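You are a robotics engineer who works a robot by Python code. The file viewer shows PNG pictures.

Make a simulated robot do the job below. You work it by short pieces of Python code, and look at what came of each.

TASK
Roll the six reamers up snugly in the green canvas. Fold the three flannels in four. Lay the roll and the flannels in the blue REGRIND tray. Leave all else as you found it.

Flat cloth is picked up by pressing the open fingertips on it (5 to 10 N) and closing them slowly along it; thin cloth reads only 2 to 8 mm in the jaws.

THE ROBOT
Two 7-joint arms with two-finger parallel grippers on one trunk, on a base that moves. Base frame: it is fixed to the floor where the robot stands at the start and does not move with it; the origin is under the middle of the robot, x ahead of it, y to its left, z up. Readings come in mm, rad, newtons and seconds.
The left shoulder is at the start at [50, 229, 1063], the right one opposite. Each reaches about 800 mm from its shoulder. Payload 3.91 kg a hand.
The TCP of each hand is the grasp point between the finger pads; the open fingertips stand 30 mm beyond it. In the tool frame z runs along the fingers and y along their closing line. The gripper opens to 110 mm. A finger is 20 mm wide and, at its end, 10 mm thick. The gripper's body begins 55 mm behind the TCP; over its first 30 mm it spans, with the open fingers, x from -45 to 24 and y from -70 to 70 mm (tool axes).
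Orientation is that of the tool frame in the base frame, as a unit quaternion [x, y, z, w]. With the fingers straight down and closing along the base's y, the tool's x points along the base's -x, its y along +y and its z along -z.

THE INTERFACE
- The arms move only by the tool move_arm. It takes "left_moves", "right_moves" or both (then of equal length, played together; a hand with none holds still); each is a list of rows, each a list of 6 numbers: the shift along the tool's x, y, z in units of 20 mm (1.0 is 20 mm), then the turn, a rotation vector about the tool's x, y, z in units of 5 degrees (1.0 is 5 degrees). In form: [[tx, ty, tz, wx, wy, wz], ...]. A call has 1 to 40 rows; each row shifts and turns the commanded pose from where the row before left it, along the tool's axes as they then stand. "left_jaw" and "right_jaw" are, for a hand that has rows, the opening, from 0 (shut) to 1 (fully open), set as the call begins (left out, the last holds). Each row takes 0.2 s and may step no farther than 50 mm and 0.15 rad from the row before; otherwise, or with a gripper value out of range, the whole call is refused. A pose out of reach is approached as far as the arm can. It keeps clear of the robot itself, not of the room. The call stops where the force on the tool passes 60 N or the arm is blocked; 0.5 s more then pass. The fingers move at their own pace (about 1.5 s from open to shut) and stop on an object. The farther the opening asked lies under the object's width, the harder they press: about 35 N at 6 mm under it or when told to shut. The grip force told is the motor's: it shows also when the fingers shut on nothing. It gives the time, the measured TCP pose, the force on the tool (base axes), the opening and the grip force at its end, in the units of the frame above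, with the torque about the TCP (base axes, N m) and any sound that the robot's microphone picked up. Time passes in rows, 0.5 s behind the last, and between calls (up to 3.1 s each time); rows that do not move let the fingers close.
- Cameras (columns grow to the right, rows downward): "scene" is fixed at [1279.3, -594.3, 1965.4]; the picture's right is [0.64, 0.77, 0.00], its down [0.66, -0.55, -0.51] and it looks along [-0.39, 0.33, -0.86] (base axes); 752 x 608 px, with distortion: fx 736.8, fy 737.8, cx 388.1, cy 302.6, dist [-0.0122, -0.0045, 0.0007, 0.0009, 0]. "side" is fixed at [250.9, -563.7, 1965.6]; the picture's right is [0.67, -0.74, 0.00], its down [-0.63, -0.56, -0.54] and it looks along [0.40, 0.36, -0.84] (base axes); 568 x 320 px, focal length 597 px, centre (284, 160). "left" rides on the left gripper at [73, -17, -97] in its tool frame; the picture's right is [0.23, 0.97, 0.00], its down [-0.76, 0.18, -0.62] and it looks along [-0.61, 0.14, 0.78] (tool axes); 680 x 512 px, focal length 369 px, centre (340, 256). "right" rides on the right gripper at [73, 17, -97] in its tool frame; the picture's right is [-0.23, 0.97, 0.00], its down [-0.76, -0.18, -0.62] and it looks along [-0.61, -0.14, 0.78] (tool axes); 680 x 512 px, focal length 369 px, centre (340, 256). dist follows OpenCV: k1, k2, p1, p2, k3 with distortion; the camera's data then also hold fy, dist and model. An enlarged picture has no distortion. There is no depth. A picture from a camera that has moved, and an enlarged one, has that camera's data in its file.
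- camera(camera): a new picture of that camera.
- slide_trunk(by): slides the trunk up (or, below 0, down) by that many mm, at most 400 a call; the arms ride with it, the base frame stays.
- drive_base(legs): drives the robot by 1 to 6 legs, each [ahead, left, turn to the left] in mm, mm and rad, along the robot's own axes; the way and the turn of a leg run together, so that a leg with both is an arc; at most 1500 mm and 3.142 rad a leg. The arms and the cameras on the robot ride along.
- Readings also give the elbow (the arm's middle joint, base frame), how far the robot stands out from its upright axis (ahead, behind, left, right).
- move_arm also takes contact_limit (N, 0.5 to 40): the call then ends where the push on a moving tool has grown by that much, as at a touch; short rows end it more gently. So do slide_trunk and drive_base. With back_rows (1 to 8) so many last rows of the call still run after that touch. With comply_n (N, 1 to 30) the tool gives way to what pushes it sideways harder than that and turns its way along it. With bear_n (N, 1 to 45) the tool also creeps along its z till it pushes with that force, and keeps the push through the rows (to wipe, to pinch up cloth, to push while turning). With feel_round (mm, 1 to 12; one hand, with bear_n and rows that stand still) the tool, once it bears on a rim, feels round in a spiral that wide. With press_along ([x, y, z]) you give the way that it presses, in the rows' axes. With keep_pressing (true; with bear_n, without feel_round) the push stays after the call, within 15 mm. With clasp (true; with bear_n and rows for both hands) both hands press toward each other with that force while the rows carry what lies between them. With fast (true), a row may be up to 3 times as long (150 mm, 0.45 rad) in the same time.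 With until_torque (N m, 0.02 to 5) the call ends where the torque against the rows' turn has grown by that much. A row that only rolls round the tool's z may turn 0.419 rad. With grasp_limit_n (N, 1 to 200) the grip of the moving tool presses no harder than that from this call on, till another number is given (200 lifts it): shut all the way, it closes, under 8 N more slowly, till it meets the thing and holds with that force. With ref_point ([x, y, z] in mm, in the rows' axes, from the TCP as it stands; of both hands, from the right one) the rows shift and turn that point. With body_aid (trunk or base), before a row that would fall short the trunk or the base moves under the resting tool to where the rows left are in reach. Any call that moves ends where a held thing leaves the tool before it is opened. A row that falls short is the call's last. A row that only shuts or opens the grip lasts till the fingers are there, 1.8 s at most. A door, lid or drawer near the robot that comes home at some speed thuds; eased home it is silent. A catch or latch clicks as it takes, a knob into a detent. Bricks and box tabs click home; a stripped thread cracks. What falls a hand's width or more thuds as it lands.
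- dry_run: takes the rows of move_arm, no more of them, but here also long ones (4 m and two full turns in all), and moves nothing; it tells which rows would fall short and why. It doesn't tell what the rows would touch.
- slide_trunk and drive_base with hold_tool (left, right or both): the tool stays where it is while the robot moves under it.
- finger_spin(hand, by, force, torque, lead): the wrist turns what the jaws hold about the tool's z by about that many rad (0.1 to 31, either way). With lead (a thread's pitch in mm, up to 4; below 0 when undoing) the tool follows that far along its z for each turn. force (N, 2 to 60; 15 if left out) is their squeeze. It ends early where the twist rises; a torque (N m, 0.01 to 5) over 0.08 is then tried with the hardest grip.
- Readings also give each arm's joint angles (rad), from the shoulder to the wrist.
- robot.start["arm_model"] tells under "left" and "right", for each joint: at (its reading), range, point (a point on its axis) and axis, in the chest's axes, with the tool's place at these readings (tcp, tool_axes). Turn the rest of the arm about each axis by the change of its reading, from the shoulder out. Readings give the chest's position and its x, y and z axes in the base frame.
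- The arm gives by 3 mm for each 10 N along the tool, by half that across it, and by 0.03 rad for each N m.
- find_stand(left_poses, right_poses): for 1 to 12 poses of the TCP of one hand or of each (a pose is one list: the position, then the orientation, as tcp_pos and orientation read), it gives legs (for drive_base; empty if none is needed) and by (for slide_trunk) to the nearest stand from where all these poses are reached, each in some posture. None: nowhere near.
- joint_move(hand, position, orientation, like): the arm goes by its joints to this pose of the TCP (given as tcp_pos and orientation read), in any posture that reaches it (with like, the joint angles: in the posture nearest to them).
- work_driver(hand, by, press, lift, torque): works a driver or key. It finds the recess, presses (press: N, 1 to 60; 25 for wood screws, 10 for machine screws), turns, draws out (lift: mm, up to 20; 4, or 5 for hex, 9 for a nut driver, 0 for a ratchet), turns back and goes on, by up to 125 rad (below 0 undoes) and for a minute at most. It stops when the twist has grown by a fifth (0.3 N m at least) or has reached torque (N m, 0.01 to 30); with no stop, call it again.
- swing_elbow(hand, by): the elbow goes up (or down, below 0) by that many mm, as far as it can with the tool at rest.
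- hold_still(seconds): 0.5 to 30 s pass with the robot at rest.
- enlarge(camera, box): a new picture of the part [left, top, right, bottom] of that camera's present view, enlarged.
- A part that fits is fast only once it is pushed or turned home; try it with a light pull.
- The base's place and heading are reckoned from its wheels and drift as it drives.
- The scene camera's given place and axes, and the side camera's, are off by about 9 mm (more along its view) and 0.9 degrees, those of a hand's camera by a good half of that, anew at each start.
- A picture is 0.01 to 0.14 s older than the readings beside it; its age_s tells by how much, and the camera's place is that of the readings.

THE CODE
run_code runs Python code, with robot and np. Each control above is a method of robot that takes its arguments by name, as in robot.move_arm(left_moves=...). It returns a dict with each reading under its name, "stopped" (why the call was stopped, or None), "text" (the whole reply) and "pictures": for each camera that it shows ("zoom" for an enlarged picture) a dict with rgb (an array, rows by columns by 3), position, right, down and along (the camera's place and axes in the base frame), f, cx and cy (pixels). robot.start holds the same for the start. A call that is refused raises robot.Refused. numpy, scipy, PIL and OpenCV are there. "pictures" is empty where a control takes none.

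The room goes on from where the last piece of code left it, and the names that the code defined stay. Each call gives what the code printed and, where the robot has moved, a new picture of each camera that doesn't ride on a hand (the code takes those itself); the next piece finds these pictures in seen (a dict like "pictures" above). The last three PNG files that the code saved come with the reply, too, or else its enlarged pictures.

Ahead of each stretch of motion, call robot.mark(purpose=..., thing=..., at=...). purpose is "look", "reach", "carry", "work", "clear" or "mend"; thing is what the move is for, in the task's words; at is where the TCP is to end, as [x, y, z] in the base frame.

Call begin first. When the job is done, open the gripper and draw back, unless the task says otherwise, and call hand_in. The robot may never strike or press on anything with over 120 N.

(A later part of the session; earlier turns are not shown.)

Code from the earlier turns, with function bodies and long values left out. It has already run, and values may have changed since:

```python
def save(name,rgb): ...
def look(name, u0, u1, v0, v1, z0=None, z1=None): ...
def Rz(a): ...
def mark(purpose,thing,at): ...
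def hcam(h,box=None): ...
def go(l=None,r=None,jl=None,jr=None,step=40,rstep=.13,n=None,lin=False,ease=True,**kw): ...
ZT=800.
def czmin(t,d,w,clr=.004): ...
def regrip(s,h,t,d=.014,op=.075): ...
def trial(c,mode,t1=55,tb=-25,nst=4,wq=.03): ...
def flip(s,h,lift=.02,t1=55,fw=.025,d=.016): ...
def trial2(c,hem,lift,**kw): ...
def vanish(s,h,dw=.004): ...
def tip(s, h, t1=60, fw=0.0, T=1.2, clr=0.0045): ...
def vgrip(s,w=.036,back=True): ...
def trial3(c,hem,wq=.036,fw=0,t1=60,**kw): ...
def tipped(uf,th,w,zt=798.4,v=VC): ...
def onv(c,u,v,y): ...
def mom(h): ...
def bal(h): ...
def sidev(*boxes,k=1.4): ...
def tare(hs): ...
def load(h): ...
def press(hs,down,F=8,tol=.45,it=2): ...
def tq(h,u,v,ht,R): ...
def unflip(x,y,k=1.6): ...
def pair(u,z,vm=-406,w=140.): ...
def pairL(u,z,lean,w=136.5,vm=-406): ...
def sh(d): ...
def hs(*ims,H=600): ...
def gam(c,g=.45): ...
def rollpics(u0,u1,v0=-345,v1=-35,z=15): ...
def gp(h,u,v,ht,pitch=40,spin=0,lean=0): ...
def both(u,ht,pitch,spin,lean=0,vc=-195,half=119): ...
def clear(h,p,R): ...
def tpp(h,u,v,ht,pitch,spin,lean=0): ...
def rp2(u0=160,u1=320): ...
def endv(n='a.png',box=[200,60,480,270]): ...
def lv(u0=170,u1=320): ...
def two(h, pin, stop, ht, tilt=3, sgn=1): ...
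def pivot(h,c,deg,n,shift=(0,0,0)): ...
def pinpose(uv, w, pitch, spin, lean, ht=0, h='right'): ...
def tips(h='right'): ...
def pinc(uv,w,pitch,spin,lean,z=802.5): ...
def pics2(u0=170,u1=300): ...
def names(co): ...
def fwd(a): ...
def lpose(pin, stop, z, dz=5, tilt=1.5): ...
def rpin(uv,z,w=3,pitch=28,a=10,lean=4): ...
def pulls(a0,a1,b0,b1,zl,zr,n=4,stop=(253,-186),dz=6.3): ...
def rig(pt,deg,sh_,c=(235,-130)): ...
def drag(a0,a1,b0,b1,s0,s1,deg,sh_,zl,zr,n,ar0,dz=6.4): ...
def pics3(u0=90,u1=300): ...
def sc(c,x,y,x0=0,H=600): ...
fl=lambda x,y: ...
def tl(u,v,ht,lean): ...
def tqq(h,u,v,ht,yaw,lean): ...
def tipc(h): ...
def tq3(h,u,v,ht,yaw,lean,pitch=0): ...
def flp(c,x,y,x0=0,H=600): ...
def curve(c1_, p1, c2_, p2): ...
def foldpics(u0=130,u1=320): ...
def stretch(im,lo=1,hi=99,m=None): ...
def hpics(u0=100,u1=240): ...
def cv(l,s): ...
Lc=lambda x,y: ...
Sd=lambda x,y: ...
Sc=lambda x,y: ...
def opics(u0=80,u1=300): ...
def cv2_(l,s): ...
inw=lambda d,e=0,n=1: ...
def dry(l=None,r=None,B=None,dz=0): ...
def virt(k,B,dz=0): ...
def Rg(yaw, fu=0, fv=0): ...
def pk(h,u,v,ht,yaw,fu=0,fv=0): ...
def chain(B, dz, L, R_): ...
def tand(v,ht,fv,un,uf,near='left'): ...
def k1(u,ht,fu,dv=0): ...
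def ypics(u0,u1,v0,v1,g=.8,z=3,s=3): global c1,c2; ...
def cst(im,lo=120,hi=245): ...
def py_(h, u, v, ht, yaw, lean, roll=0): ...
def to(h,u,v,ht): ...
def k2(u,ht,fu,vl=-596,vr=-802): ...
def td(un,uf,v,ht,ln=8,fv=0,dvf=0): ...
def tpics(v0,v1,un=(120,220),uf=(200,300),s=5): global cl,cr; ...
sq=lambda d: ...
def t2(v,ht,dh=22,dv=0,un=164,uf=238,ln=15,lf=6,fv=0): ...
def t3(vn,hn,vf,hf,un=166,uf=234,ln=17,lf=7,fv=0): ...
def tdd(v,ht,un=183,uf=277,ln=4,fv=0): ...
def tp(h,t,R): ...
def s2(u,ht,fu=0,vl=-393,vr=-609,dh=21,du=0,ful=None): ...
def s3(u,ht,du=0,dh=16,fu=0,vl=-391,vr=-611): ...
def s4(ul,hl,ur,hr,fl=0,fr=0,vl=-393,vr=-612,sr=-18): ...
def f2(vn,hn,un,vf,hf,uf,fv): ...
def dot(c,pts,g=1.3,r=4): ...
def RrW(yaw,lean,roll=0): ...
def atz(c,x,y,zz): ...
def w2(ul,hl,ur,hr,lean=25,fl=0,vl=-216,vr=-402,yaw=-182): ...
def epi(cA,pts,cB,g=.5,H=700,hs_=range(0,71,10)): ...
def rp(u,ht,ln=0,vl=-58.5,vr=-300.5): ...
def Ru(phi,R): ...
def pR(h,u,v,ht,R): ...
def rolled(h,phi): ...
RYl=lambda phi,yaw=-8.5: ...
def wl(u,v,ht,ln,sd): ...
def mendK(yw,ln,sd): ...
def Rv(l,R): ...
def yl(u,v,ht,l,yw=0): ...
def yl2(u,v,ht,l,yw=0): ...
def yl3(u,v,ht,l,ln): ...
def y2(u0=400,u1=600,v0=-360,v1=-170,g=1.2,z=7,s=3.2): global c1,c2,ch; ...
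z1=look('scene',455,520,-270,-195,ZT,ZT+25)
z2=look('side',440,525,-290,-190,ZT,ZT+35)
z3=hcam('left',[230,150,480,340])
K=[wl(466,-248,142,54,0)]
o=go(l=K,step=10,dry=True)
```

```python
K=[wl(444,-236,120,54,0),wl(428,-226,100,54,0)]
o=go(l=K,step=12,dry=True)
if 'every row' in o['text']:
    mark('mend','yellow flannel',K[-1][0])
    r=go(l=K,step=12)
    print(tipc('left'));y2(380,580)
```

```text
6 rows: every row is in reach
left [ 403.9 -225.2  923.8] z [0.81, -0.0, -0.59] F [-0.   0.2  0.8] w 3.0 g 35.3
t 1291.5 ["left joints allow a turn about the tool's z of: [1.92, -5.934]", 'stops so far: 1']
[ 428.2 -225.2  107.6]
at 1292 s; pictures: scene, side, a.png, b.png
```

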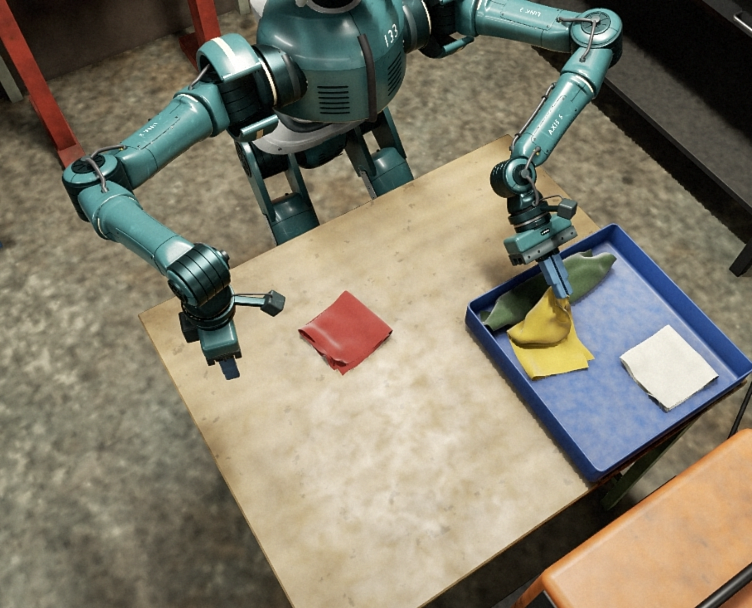

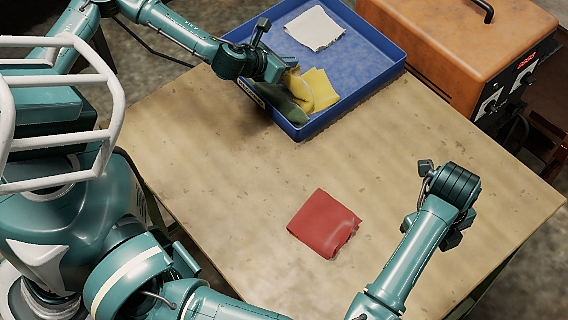

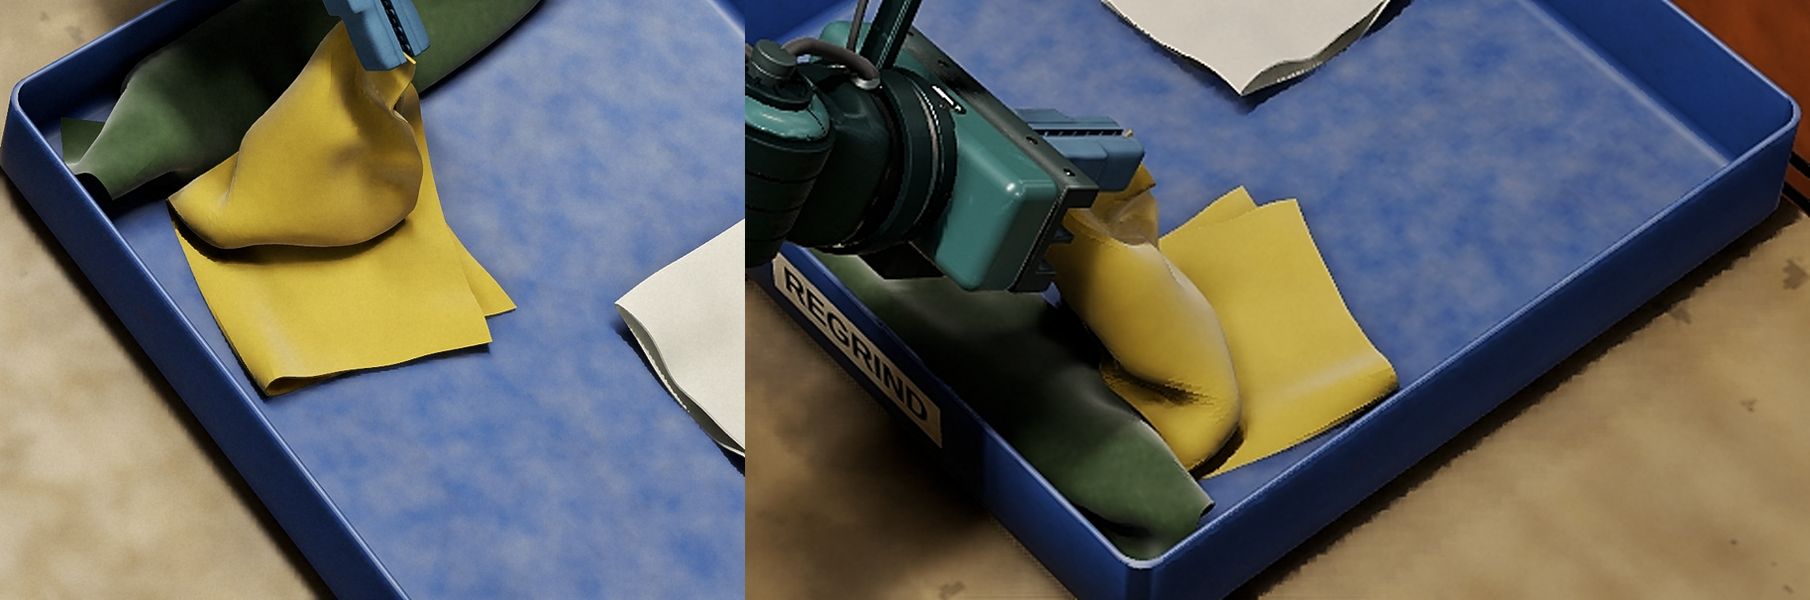

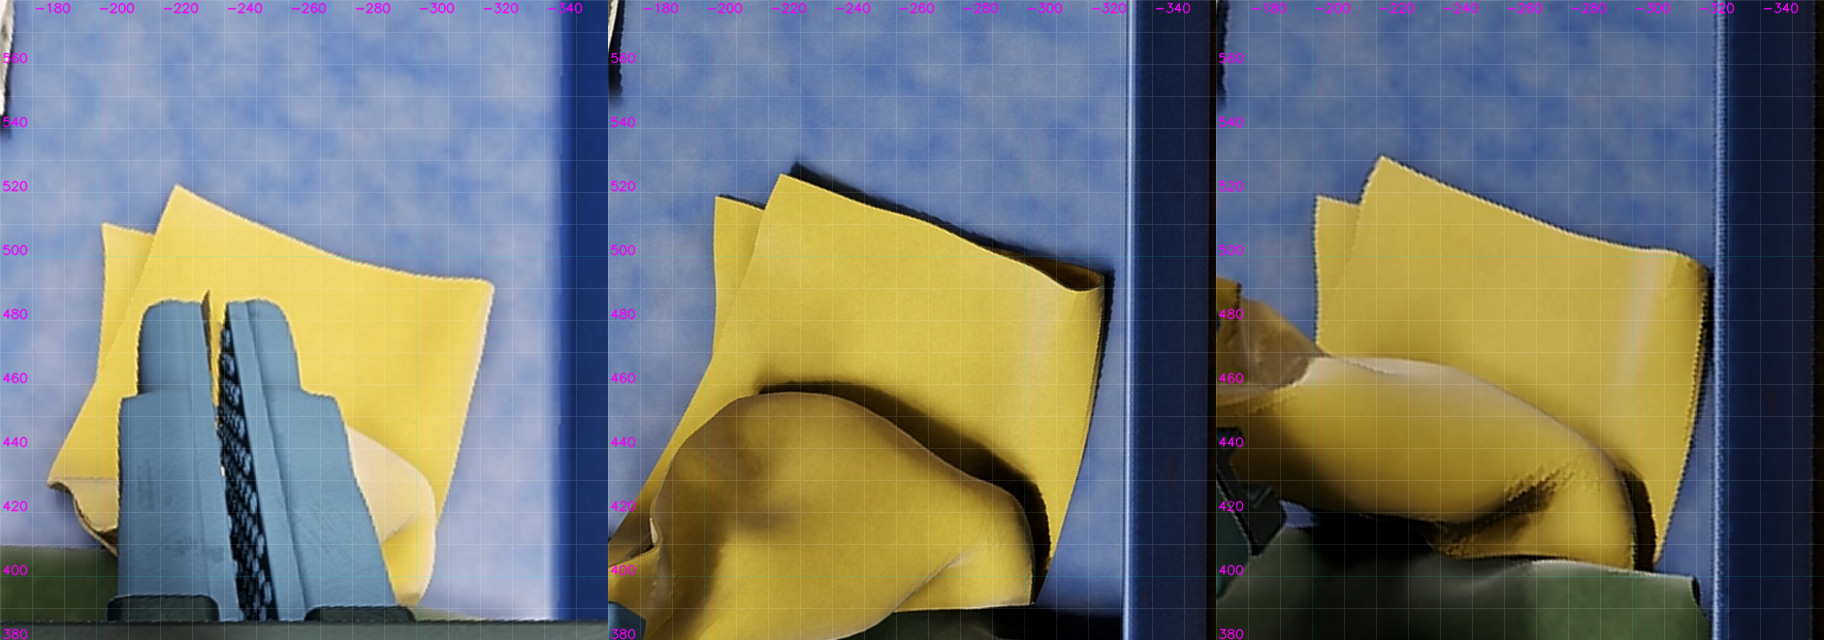

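```python
def wy(u,v,ht,ln,sd,yw): return pR('left',u,v,ht,Rz(np.radians(yw))@Ru(sd,Rg(-180,-ln,0)))
K=[wy(446,-240,120,52,8,-3),wy(476,-262,116,48,18,-6),wy(490,-272,100,46,22,-8)]
K2=[wy(492,-268,80,45,22,-8),wy(500,-245,48,43,14,-8),wy(512,-234,16,42,5,-8)]
o=go(l=K+K2,step=14,dry=True)
```

```text
16 rows: every row is in reach
at 1292 s; pictures: scene, side
```

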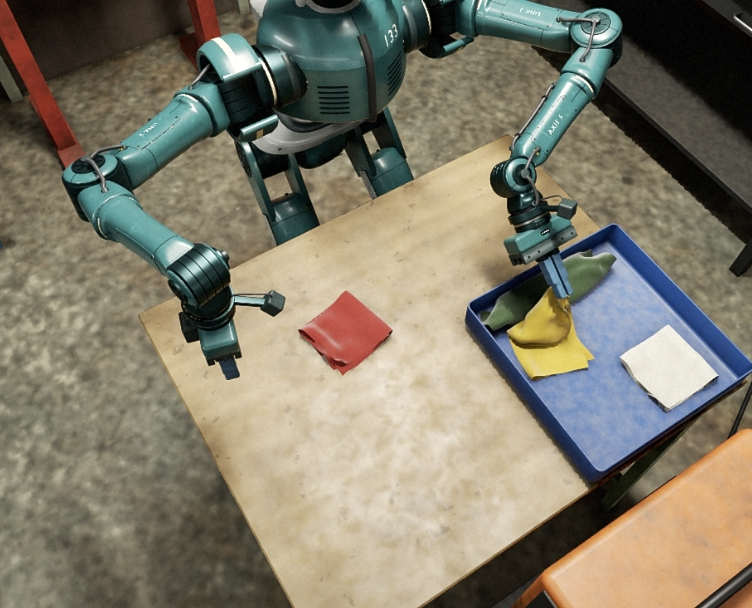

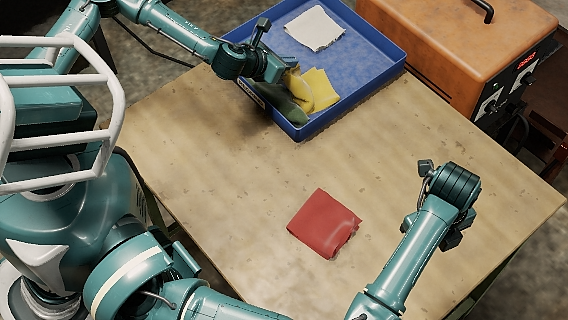

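```python
mark('mend','yellow flannel',K[-1][0])
r=go(l=K,step=16)
print(tipc('left'));y2(380,580)
```

```text
left [ 470.1 -261.4  926.4] z [0.67, -0.36, -0.65] F [0.4 0.  0.7] w 2.7 g 34.6
t 1293.3 ["left joints allow a turn about the tool's z of: [1.047, -5.934]", 'stops so far: 1']
[ 490.3 -272.1  108.4]
at 1294 s; pictures: scene, side, a.png, b.png
```

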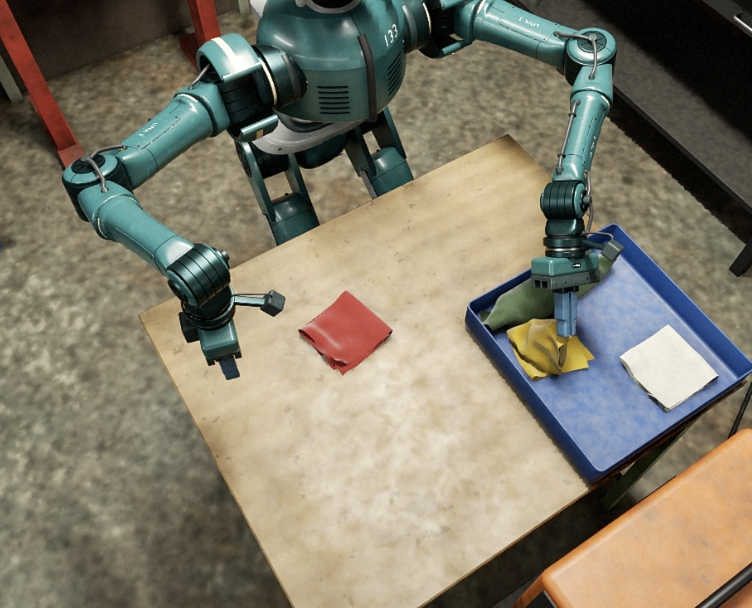

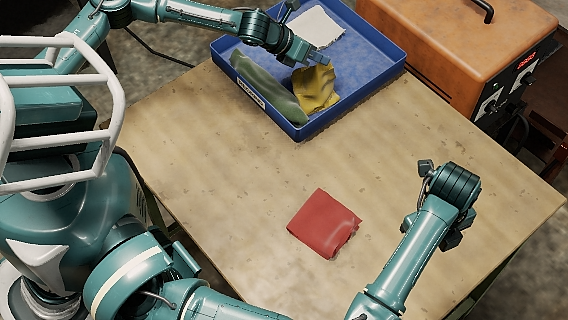

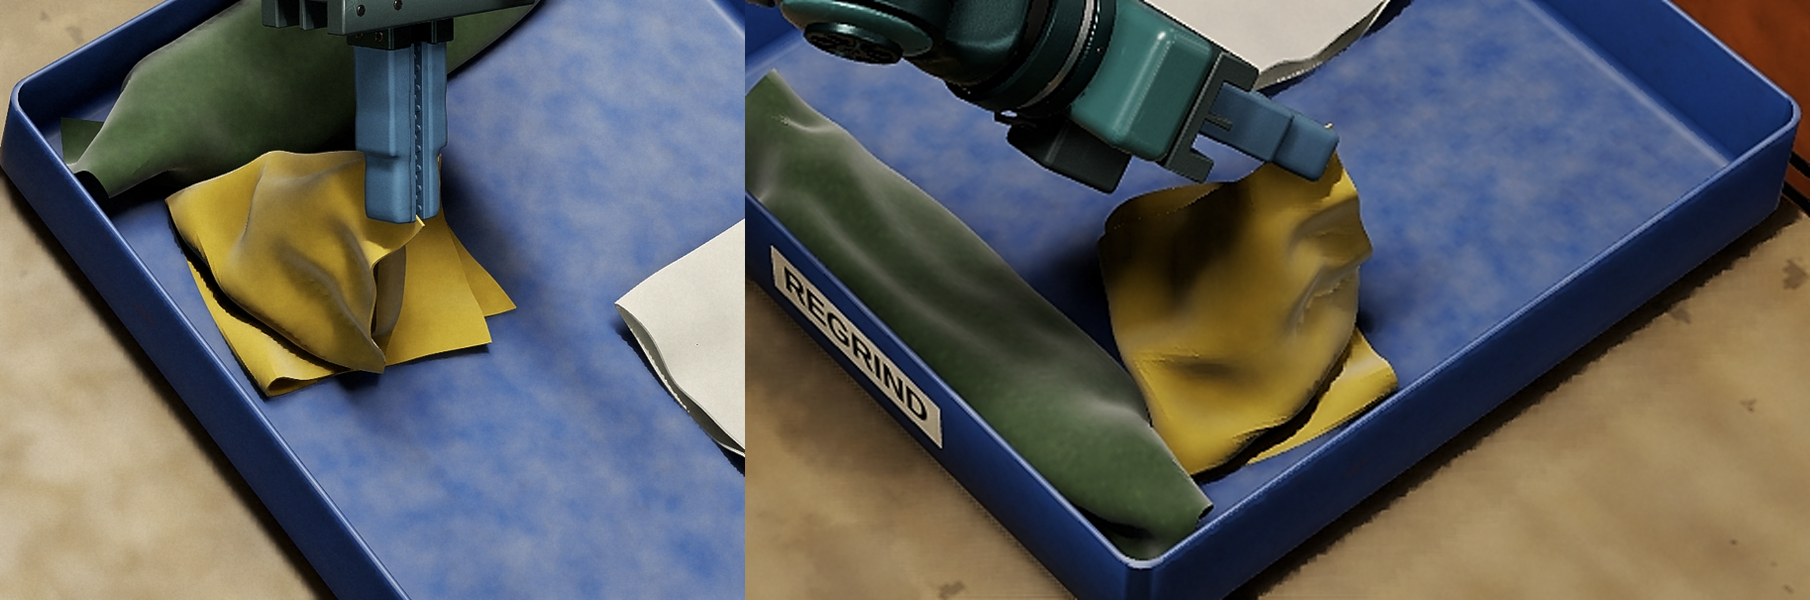

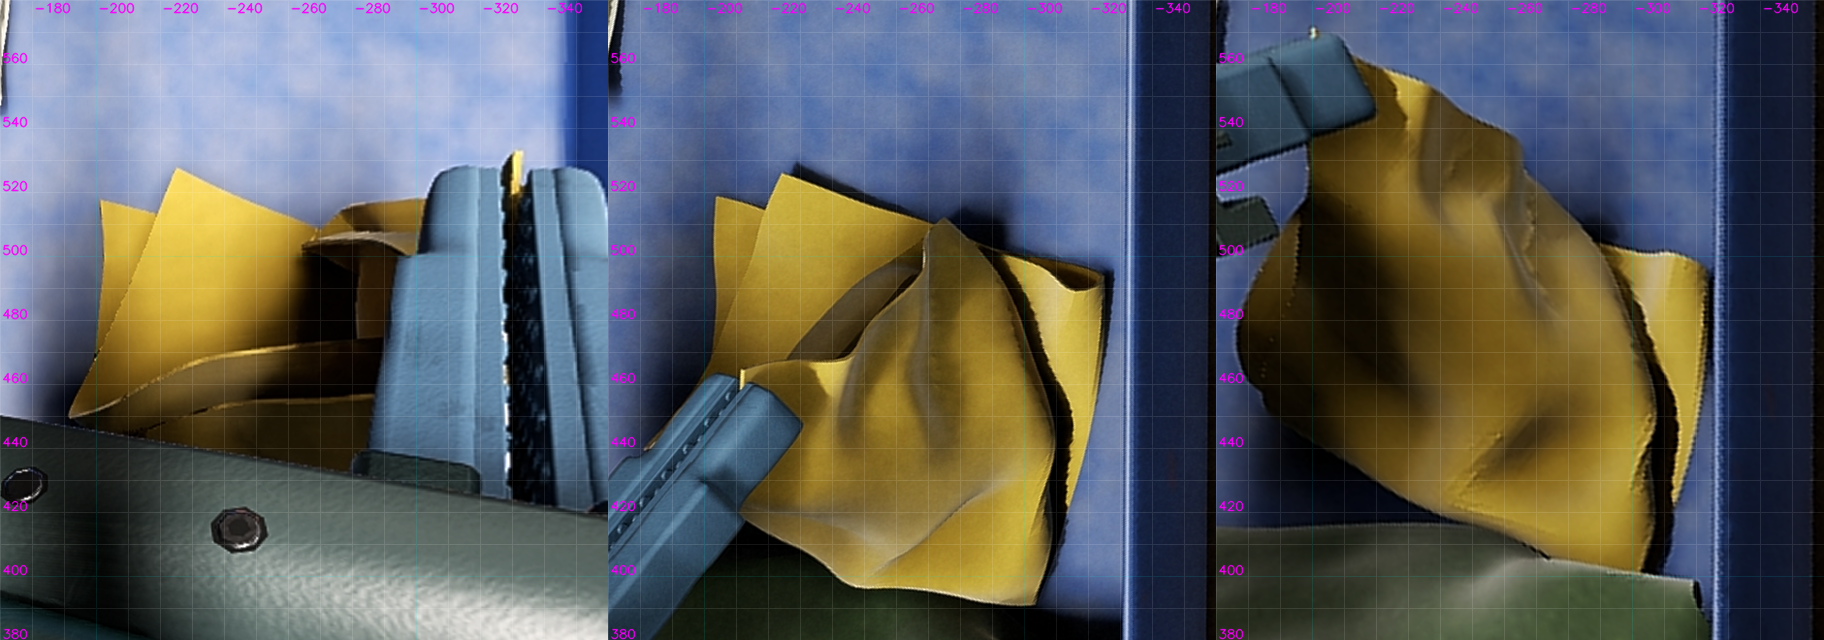

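```python
K=[wy(492,-282,88,45,24,-8),wy(492,-278,70,44,24,-8)]
o=go(l=K,step=12,dry=True)
if 'every row' in o['text']:
    mark('mend','yellow flannel',K[-1][0])
    r=go(l=K,step=12)
    print(tipc('left'));y2(380,580)
```

```text
4 rows: every row is in reach
left [ 472.5 -266.8  897.3] z [0.65, -0.39, -0.65] F [0.2 0.  0.9] w 2.7 g 34.9
t 1294.8 ["left joints allow a turn about the tool's z of: [1.047, -5.934]", 'stops so far: 1']
[ 492.  -278.5   79.1]
at 1295 s; pictures: scene, side, a.png, b.png
```

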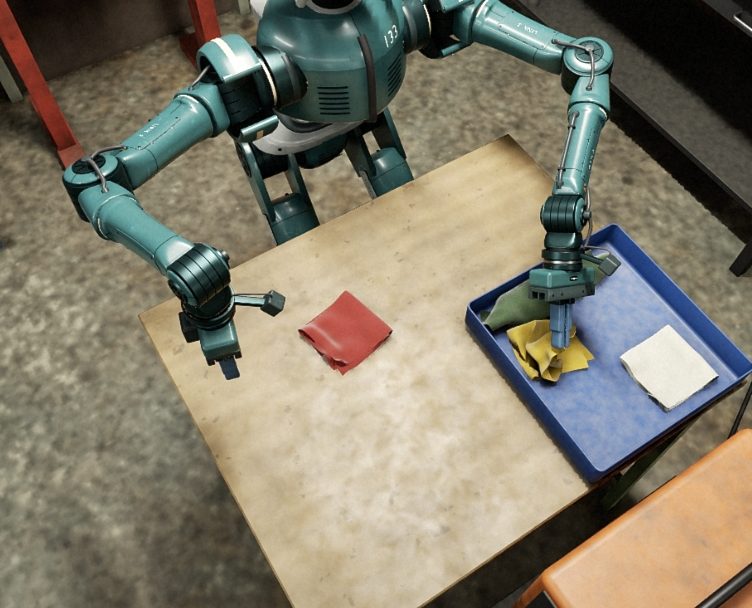

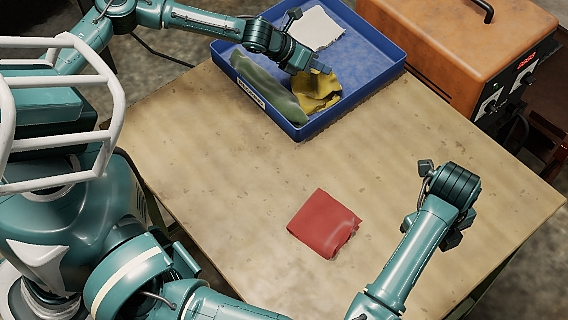

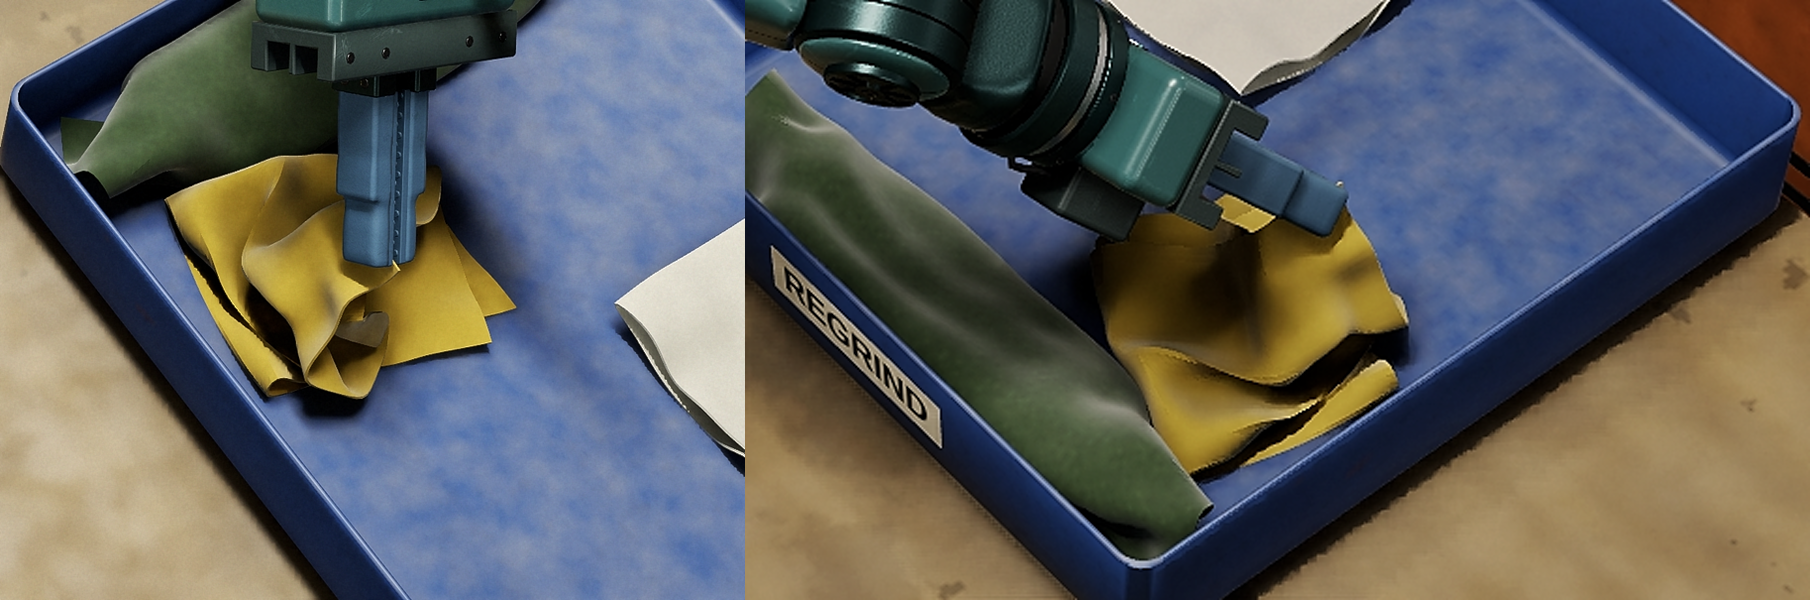

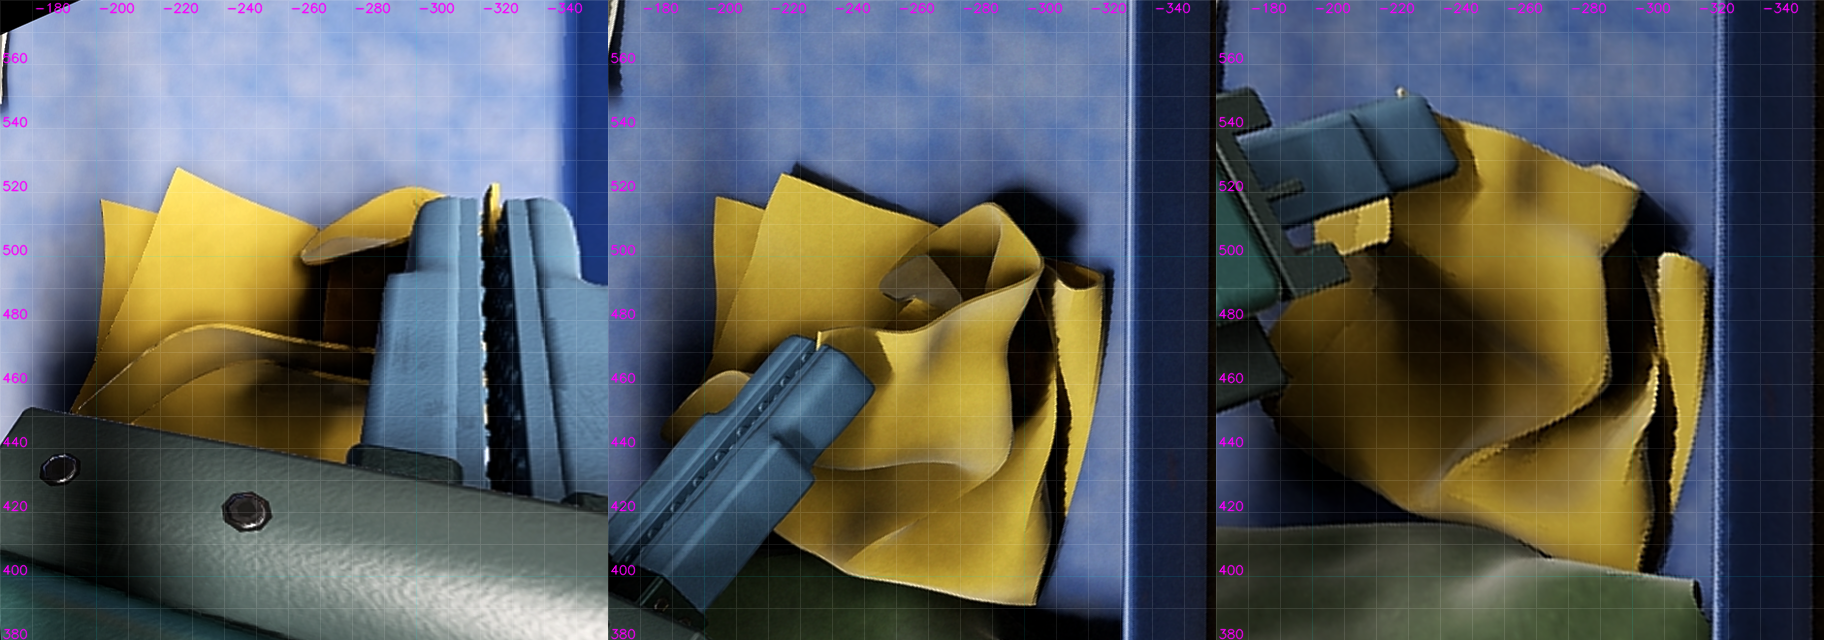

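```python
K=[wy(496,-250,62,43,16,-8),wy(502,-218,44,42,6,-6)]
o=go(l=K,step=14,dry=True)
if 'every row' in o['text']:
    mark('mend','yellow flannel',K[-1][0])
    r=go(l=K,step=14)
    print(tipc('left'));y2(380,580)
```

```text
5 rows: every row is in reach
left [ 481.5 -213.   871.6] z [0.66, -0.15, -0.74] F [0.2 0.1 0.6] w 2.7 g 34.7
t 1296.2 ["left joints allow a turn about the tool's z of: [0.873, -6.109]", 'stops so far: 1']
[ 501.3 -217.5   50.9]
at 1296 s; pictures: scene, side, a.png, b.png
```

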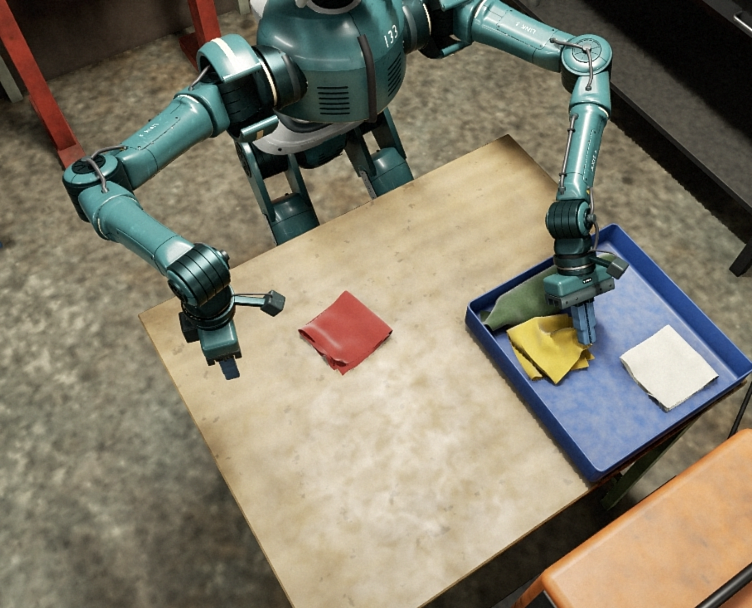

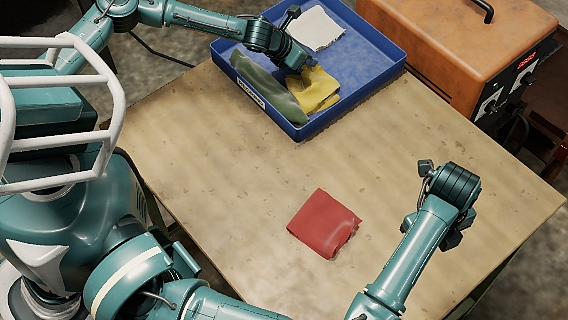

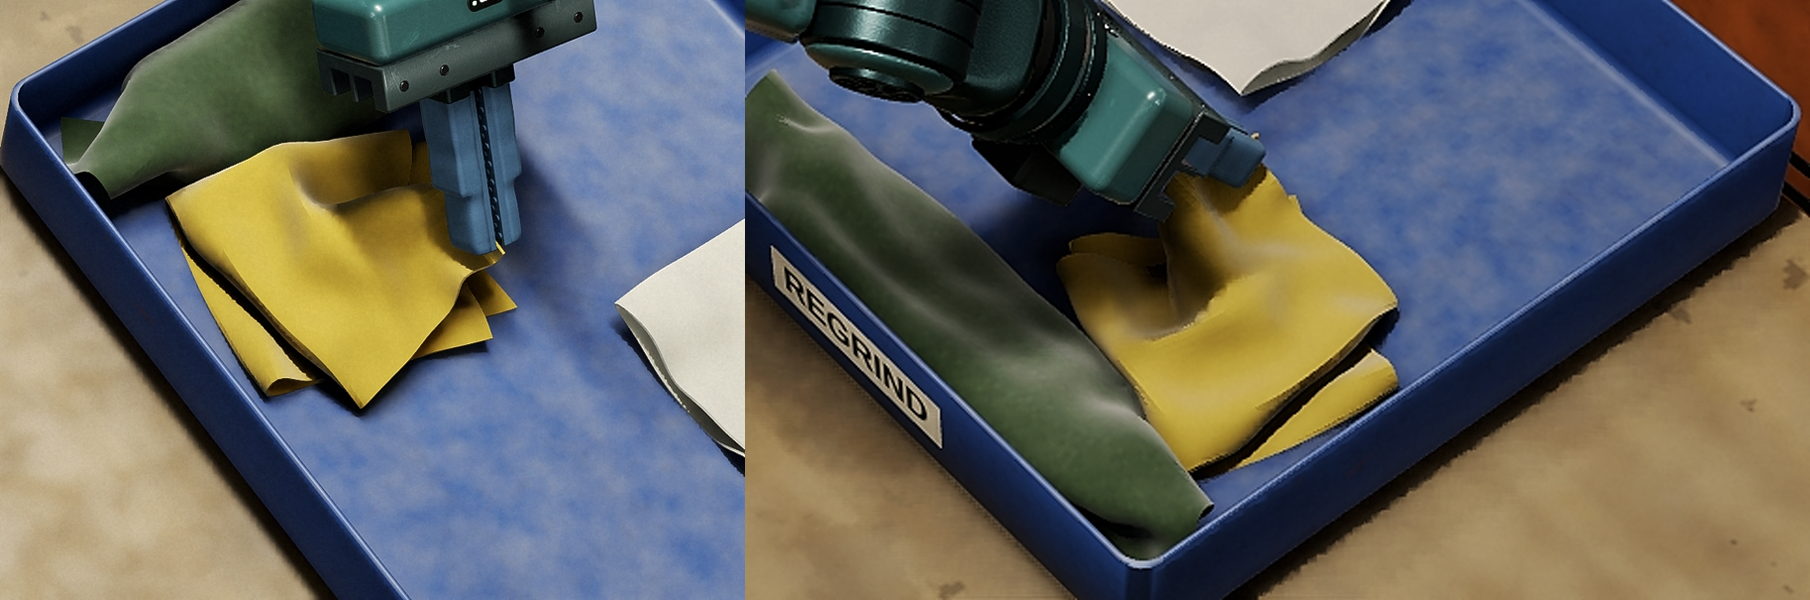

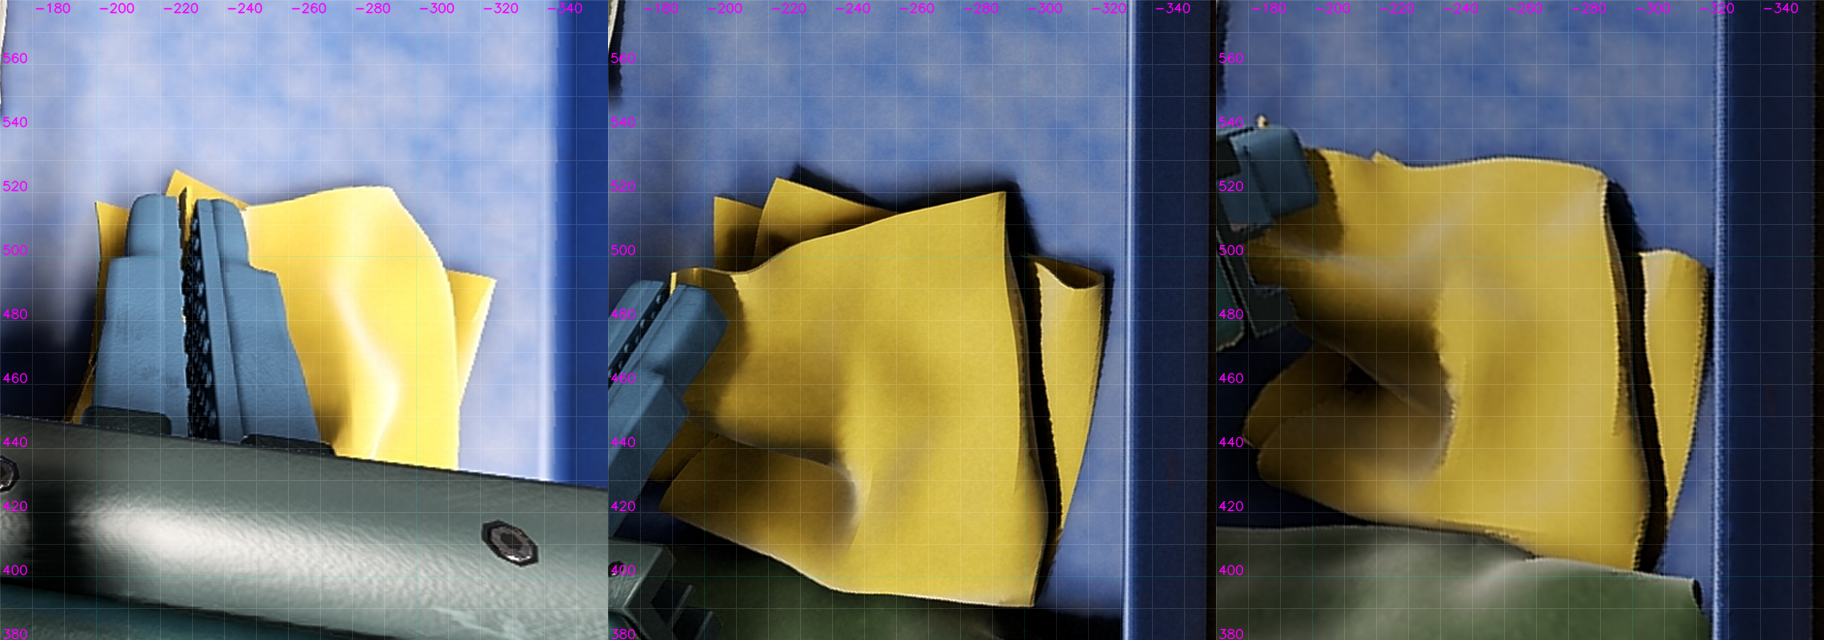

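```python
K=[wy(526,-222,28,42,4,-6),wy(545,-224,17,42,3,-6),wy(573,-215,14,43,2,-6)]
o=go(l=K,step=14,dry=True)
if 'every row' in o['text']:
    mark('mend','yellow flannel',K[-1][0])
    r=go(l=K,step=14)
    print(tipc('left'));y2(390,600)
```

```text
7 rows: every row is in reach
left [ 553.5 -212.6  840.6] z [0.67, -0.1, -0.74] F [-0.1  0.1  0.9] w 2.7 g 35.5
t 1298.2 ["left joints allow a turn about the tool's z of: [0.349, -5.585]", 'stops so far: 1']
[ 573.6 -215.5   19.9]
at 1299 s; pictures: scene, side, a.png, b.png
```

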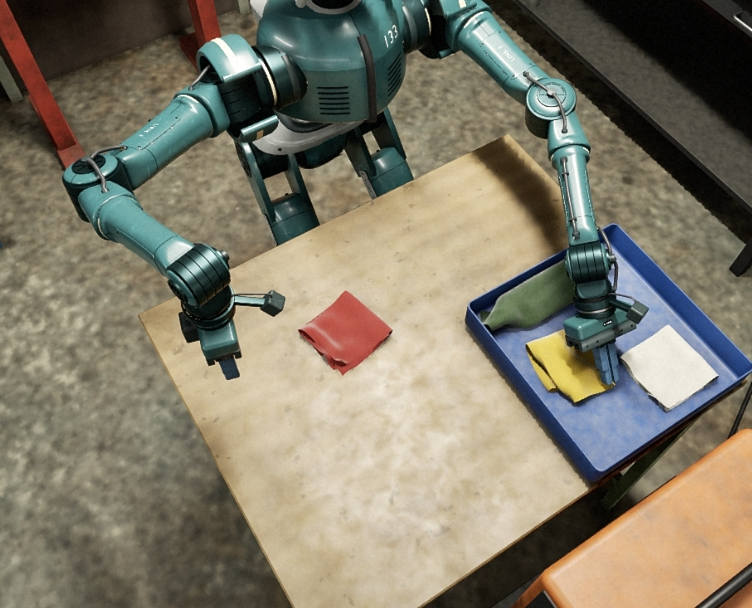

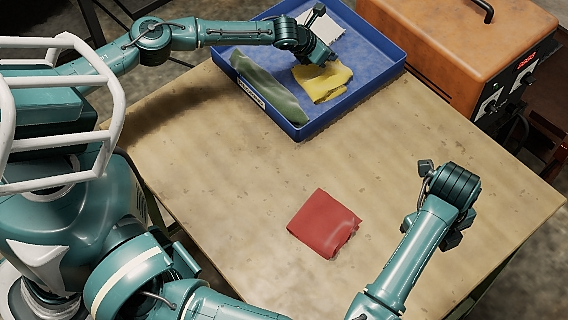

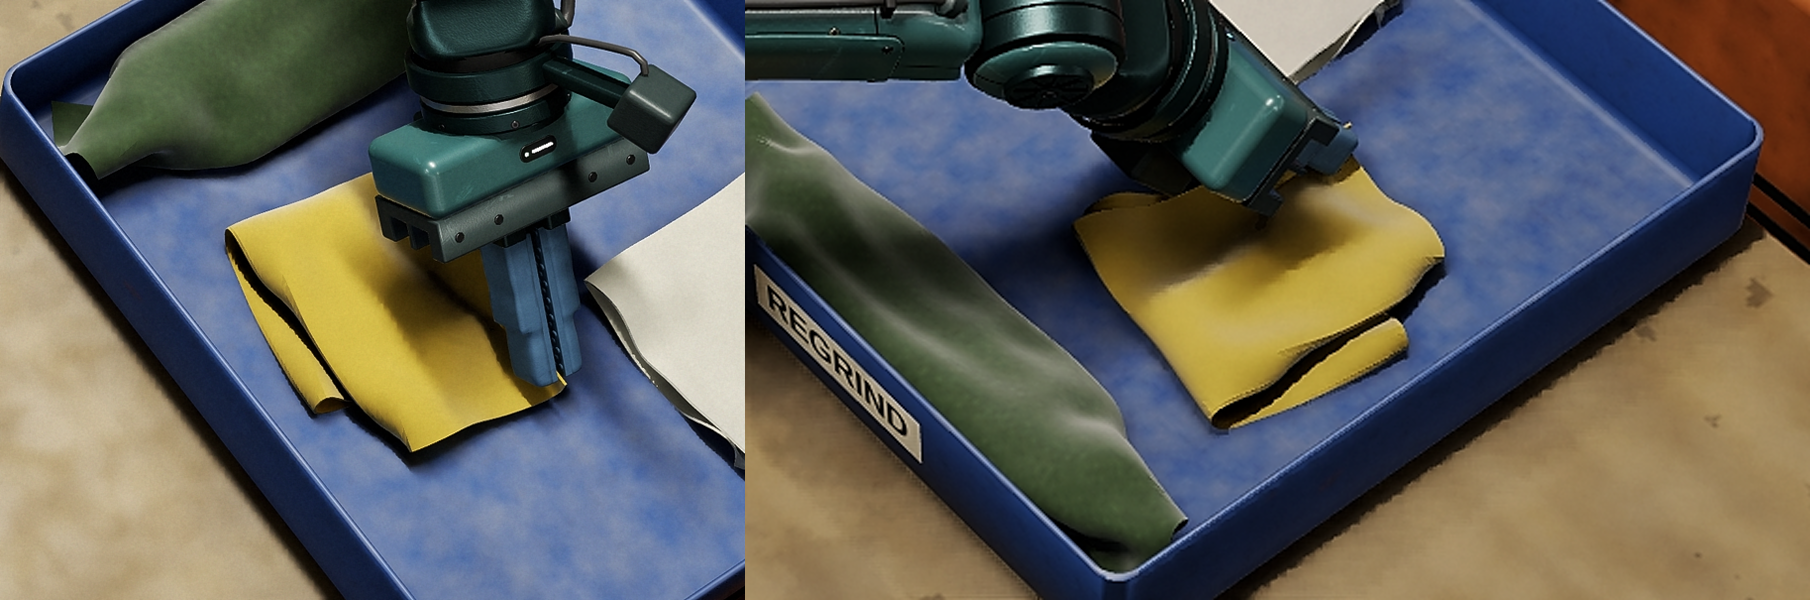

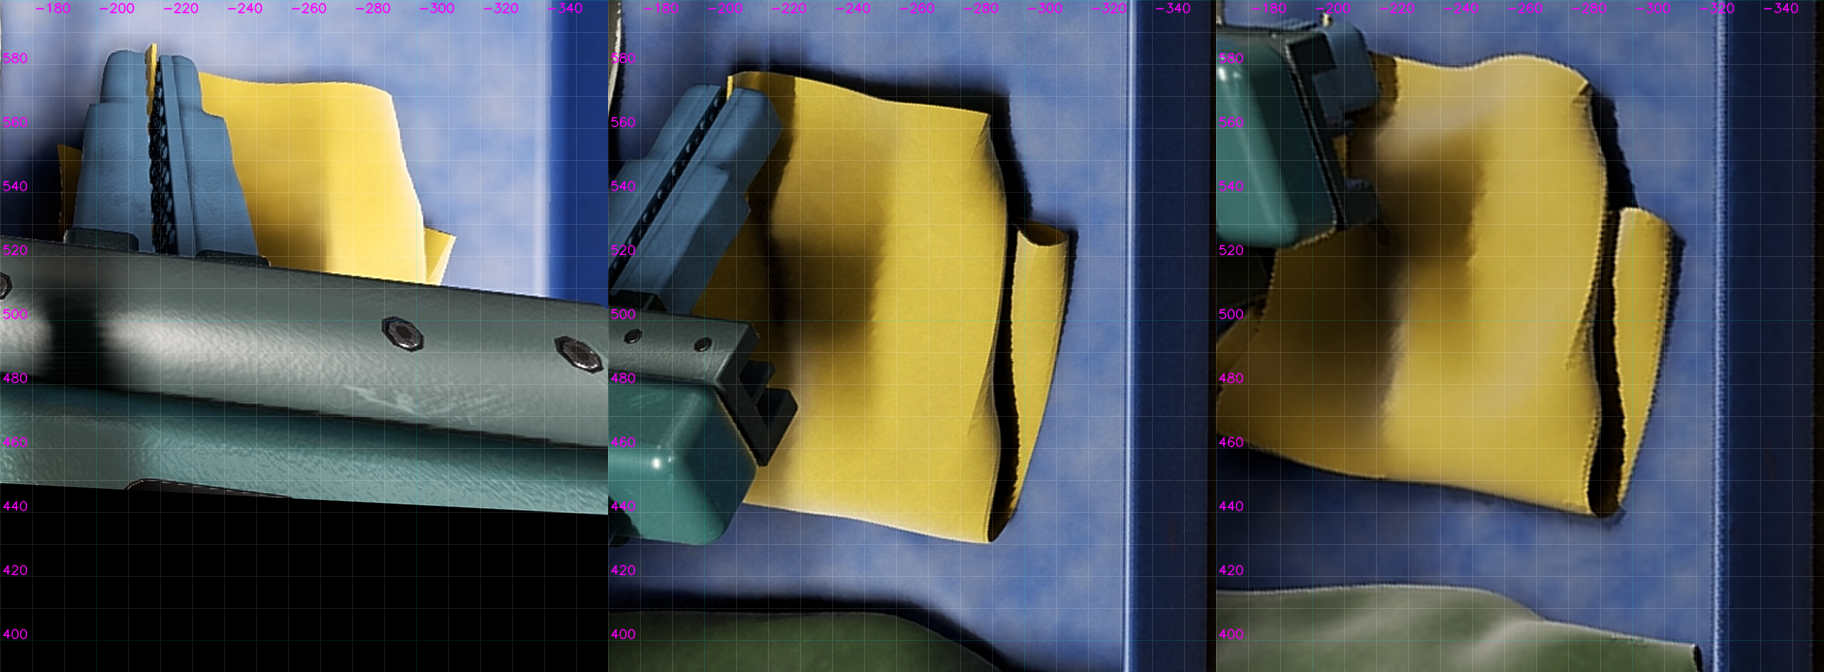

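```python
K=[wy(571,-214,16,43,2,-6),wy(563,-216,32,42,1,-6),wy(558,-245,34,42,0,-6)]
o=go(l=K,step=14,dry=True)
if 'every row' in o['text']:
    mark('mend','yellow flannel',K[-1][0])
    r=go(l=K,step=14,jl=38,pre=2)
    print(tipc('left'));y2(410,610,-340,-150)
```

```text
5 rows: every row is in reach
left [ 538.  -242.4  861.8] z [0.67, -0.07, -0.74] F [0.4 0.2 0.9] w 37.8 g 0.2
t 1301.4 ["left joints allow a turn about the tool's z of: [0.524, -5.585]", 'stops so far: 1']
[ 558.1 -244.5   41. ]
at 1301 s; pictures: scene, side, a.png, b.png
```

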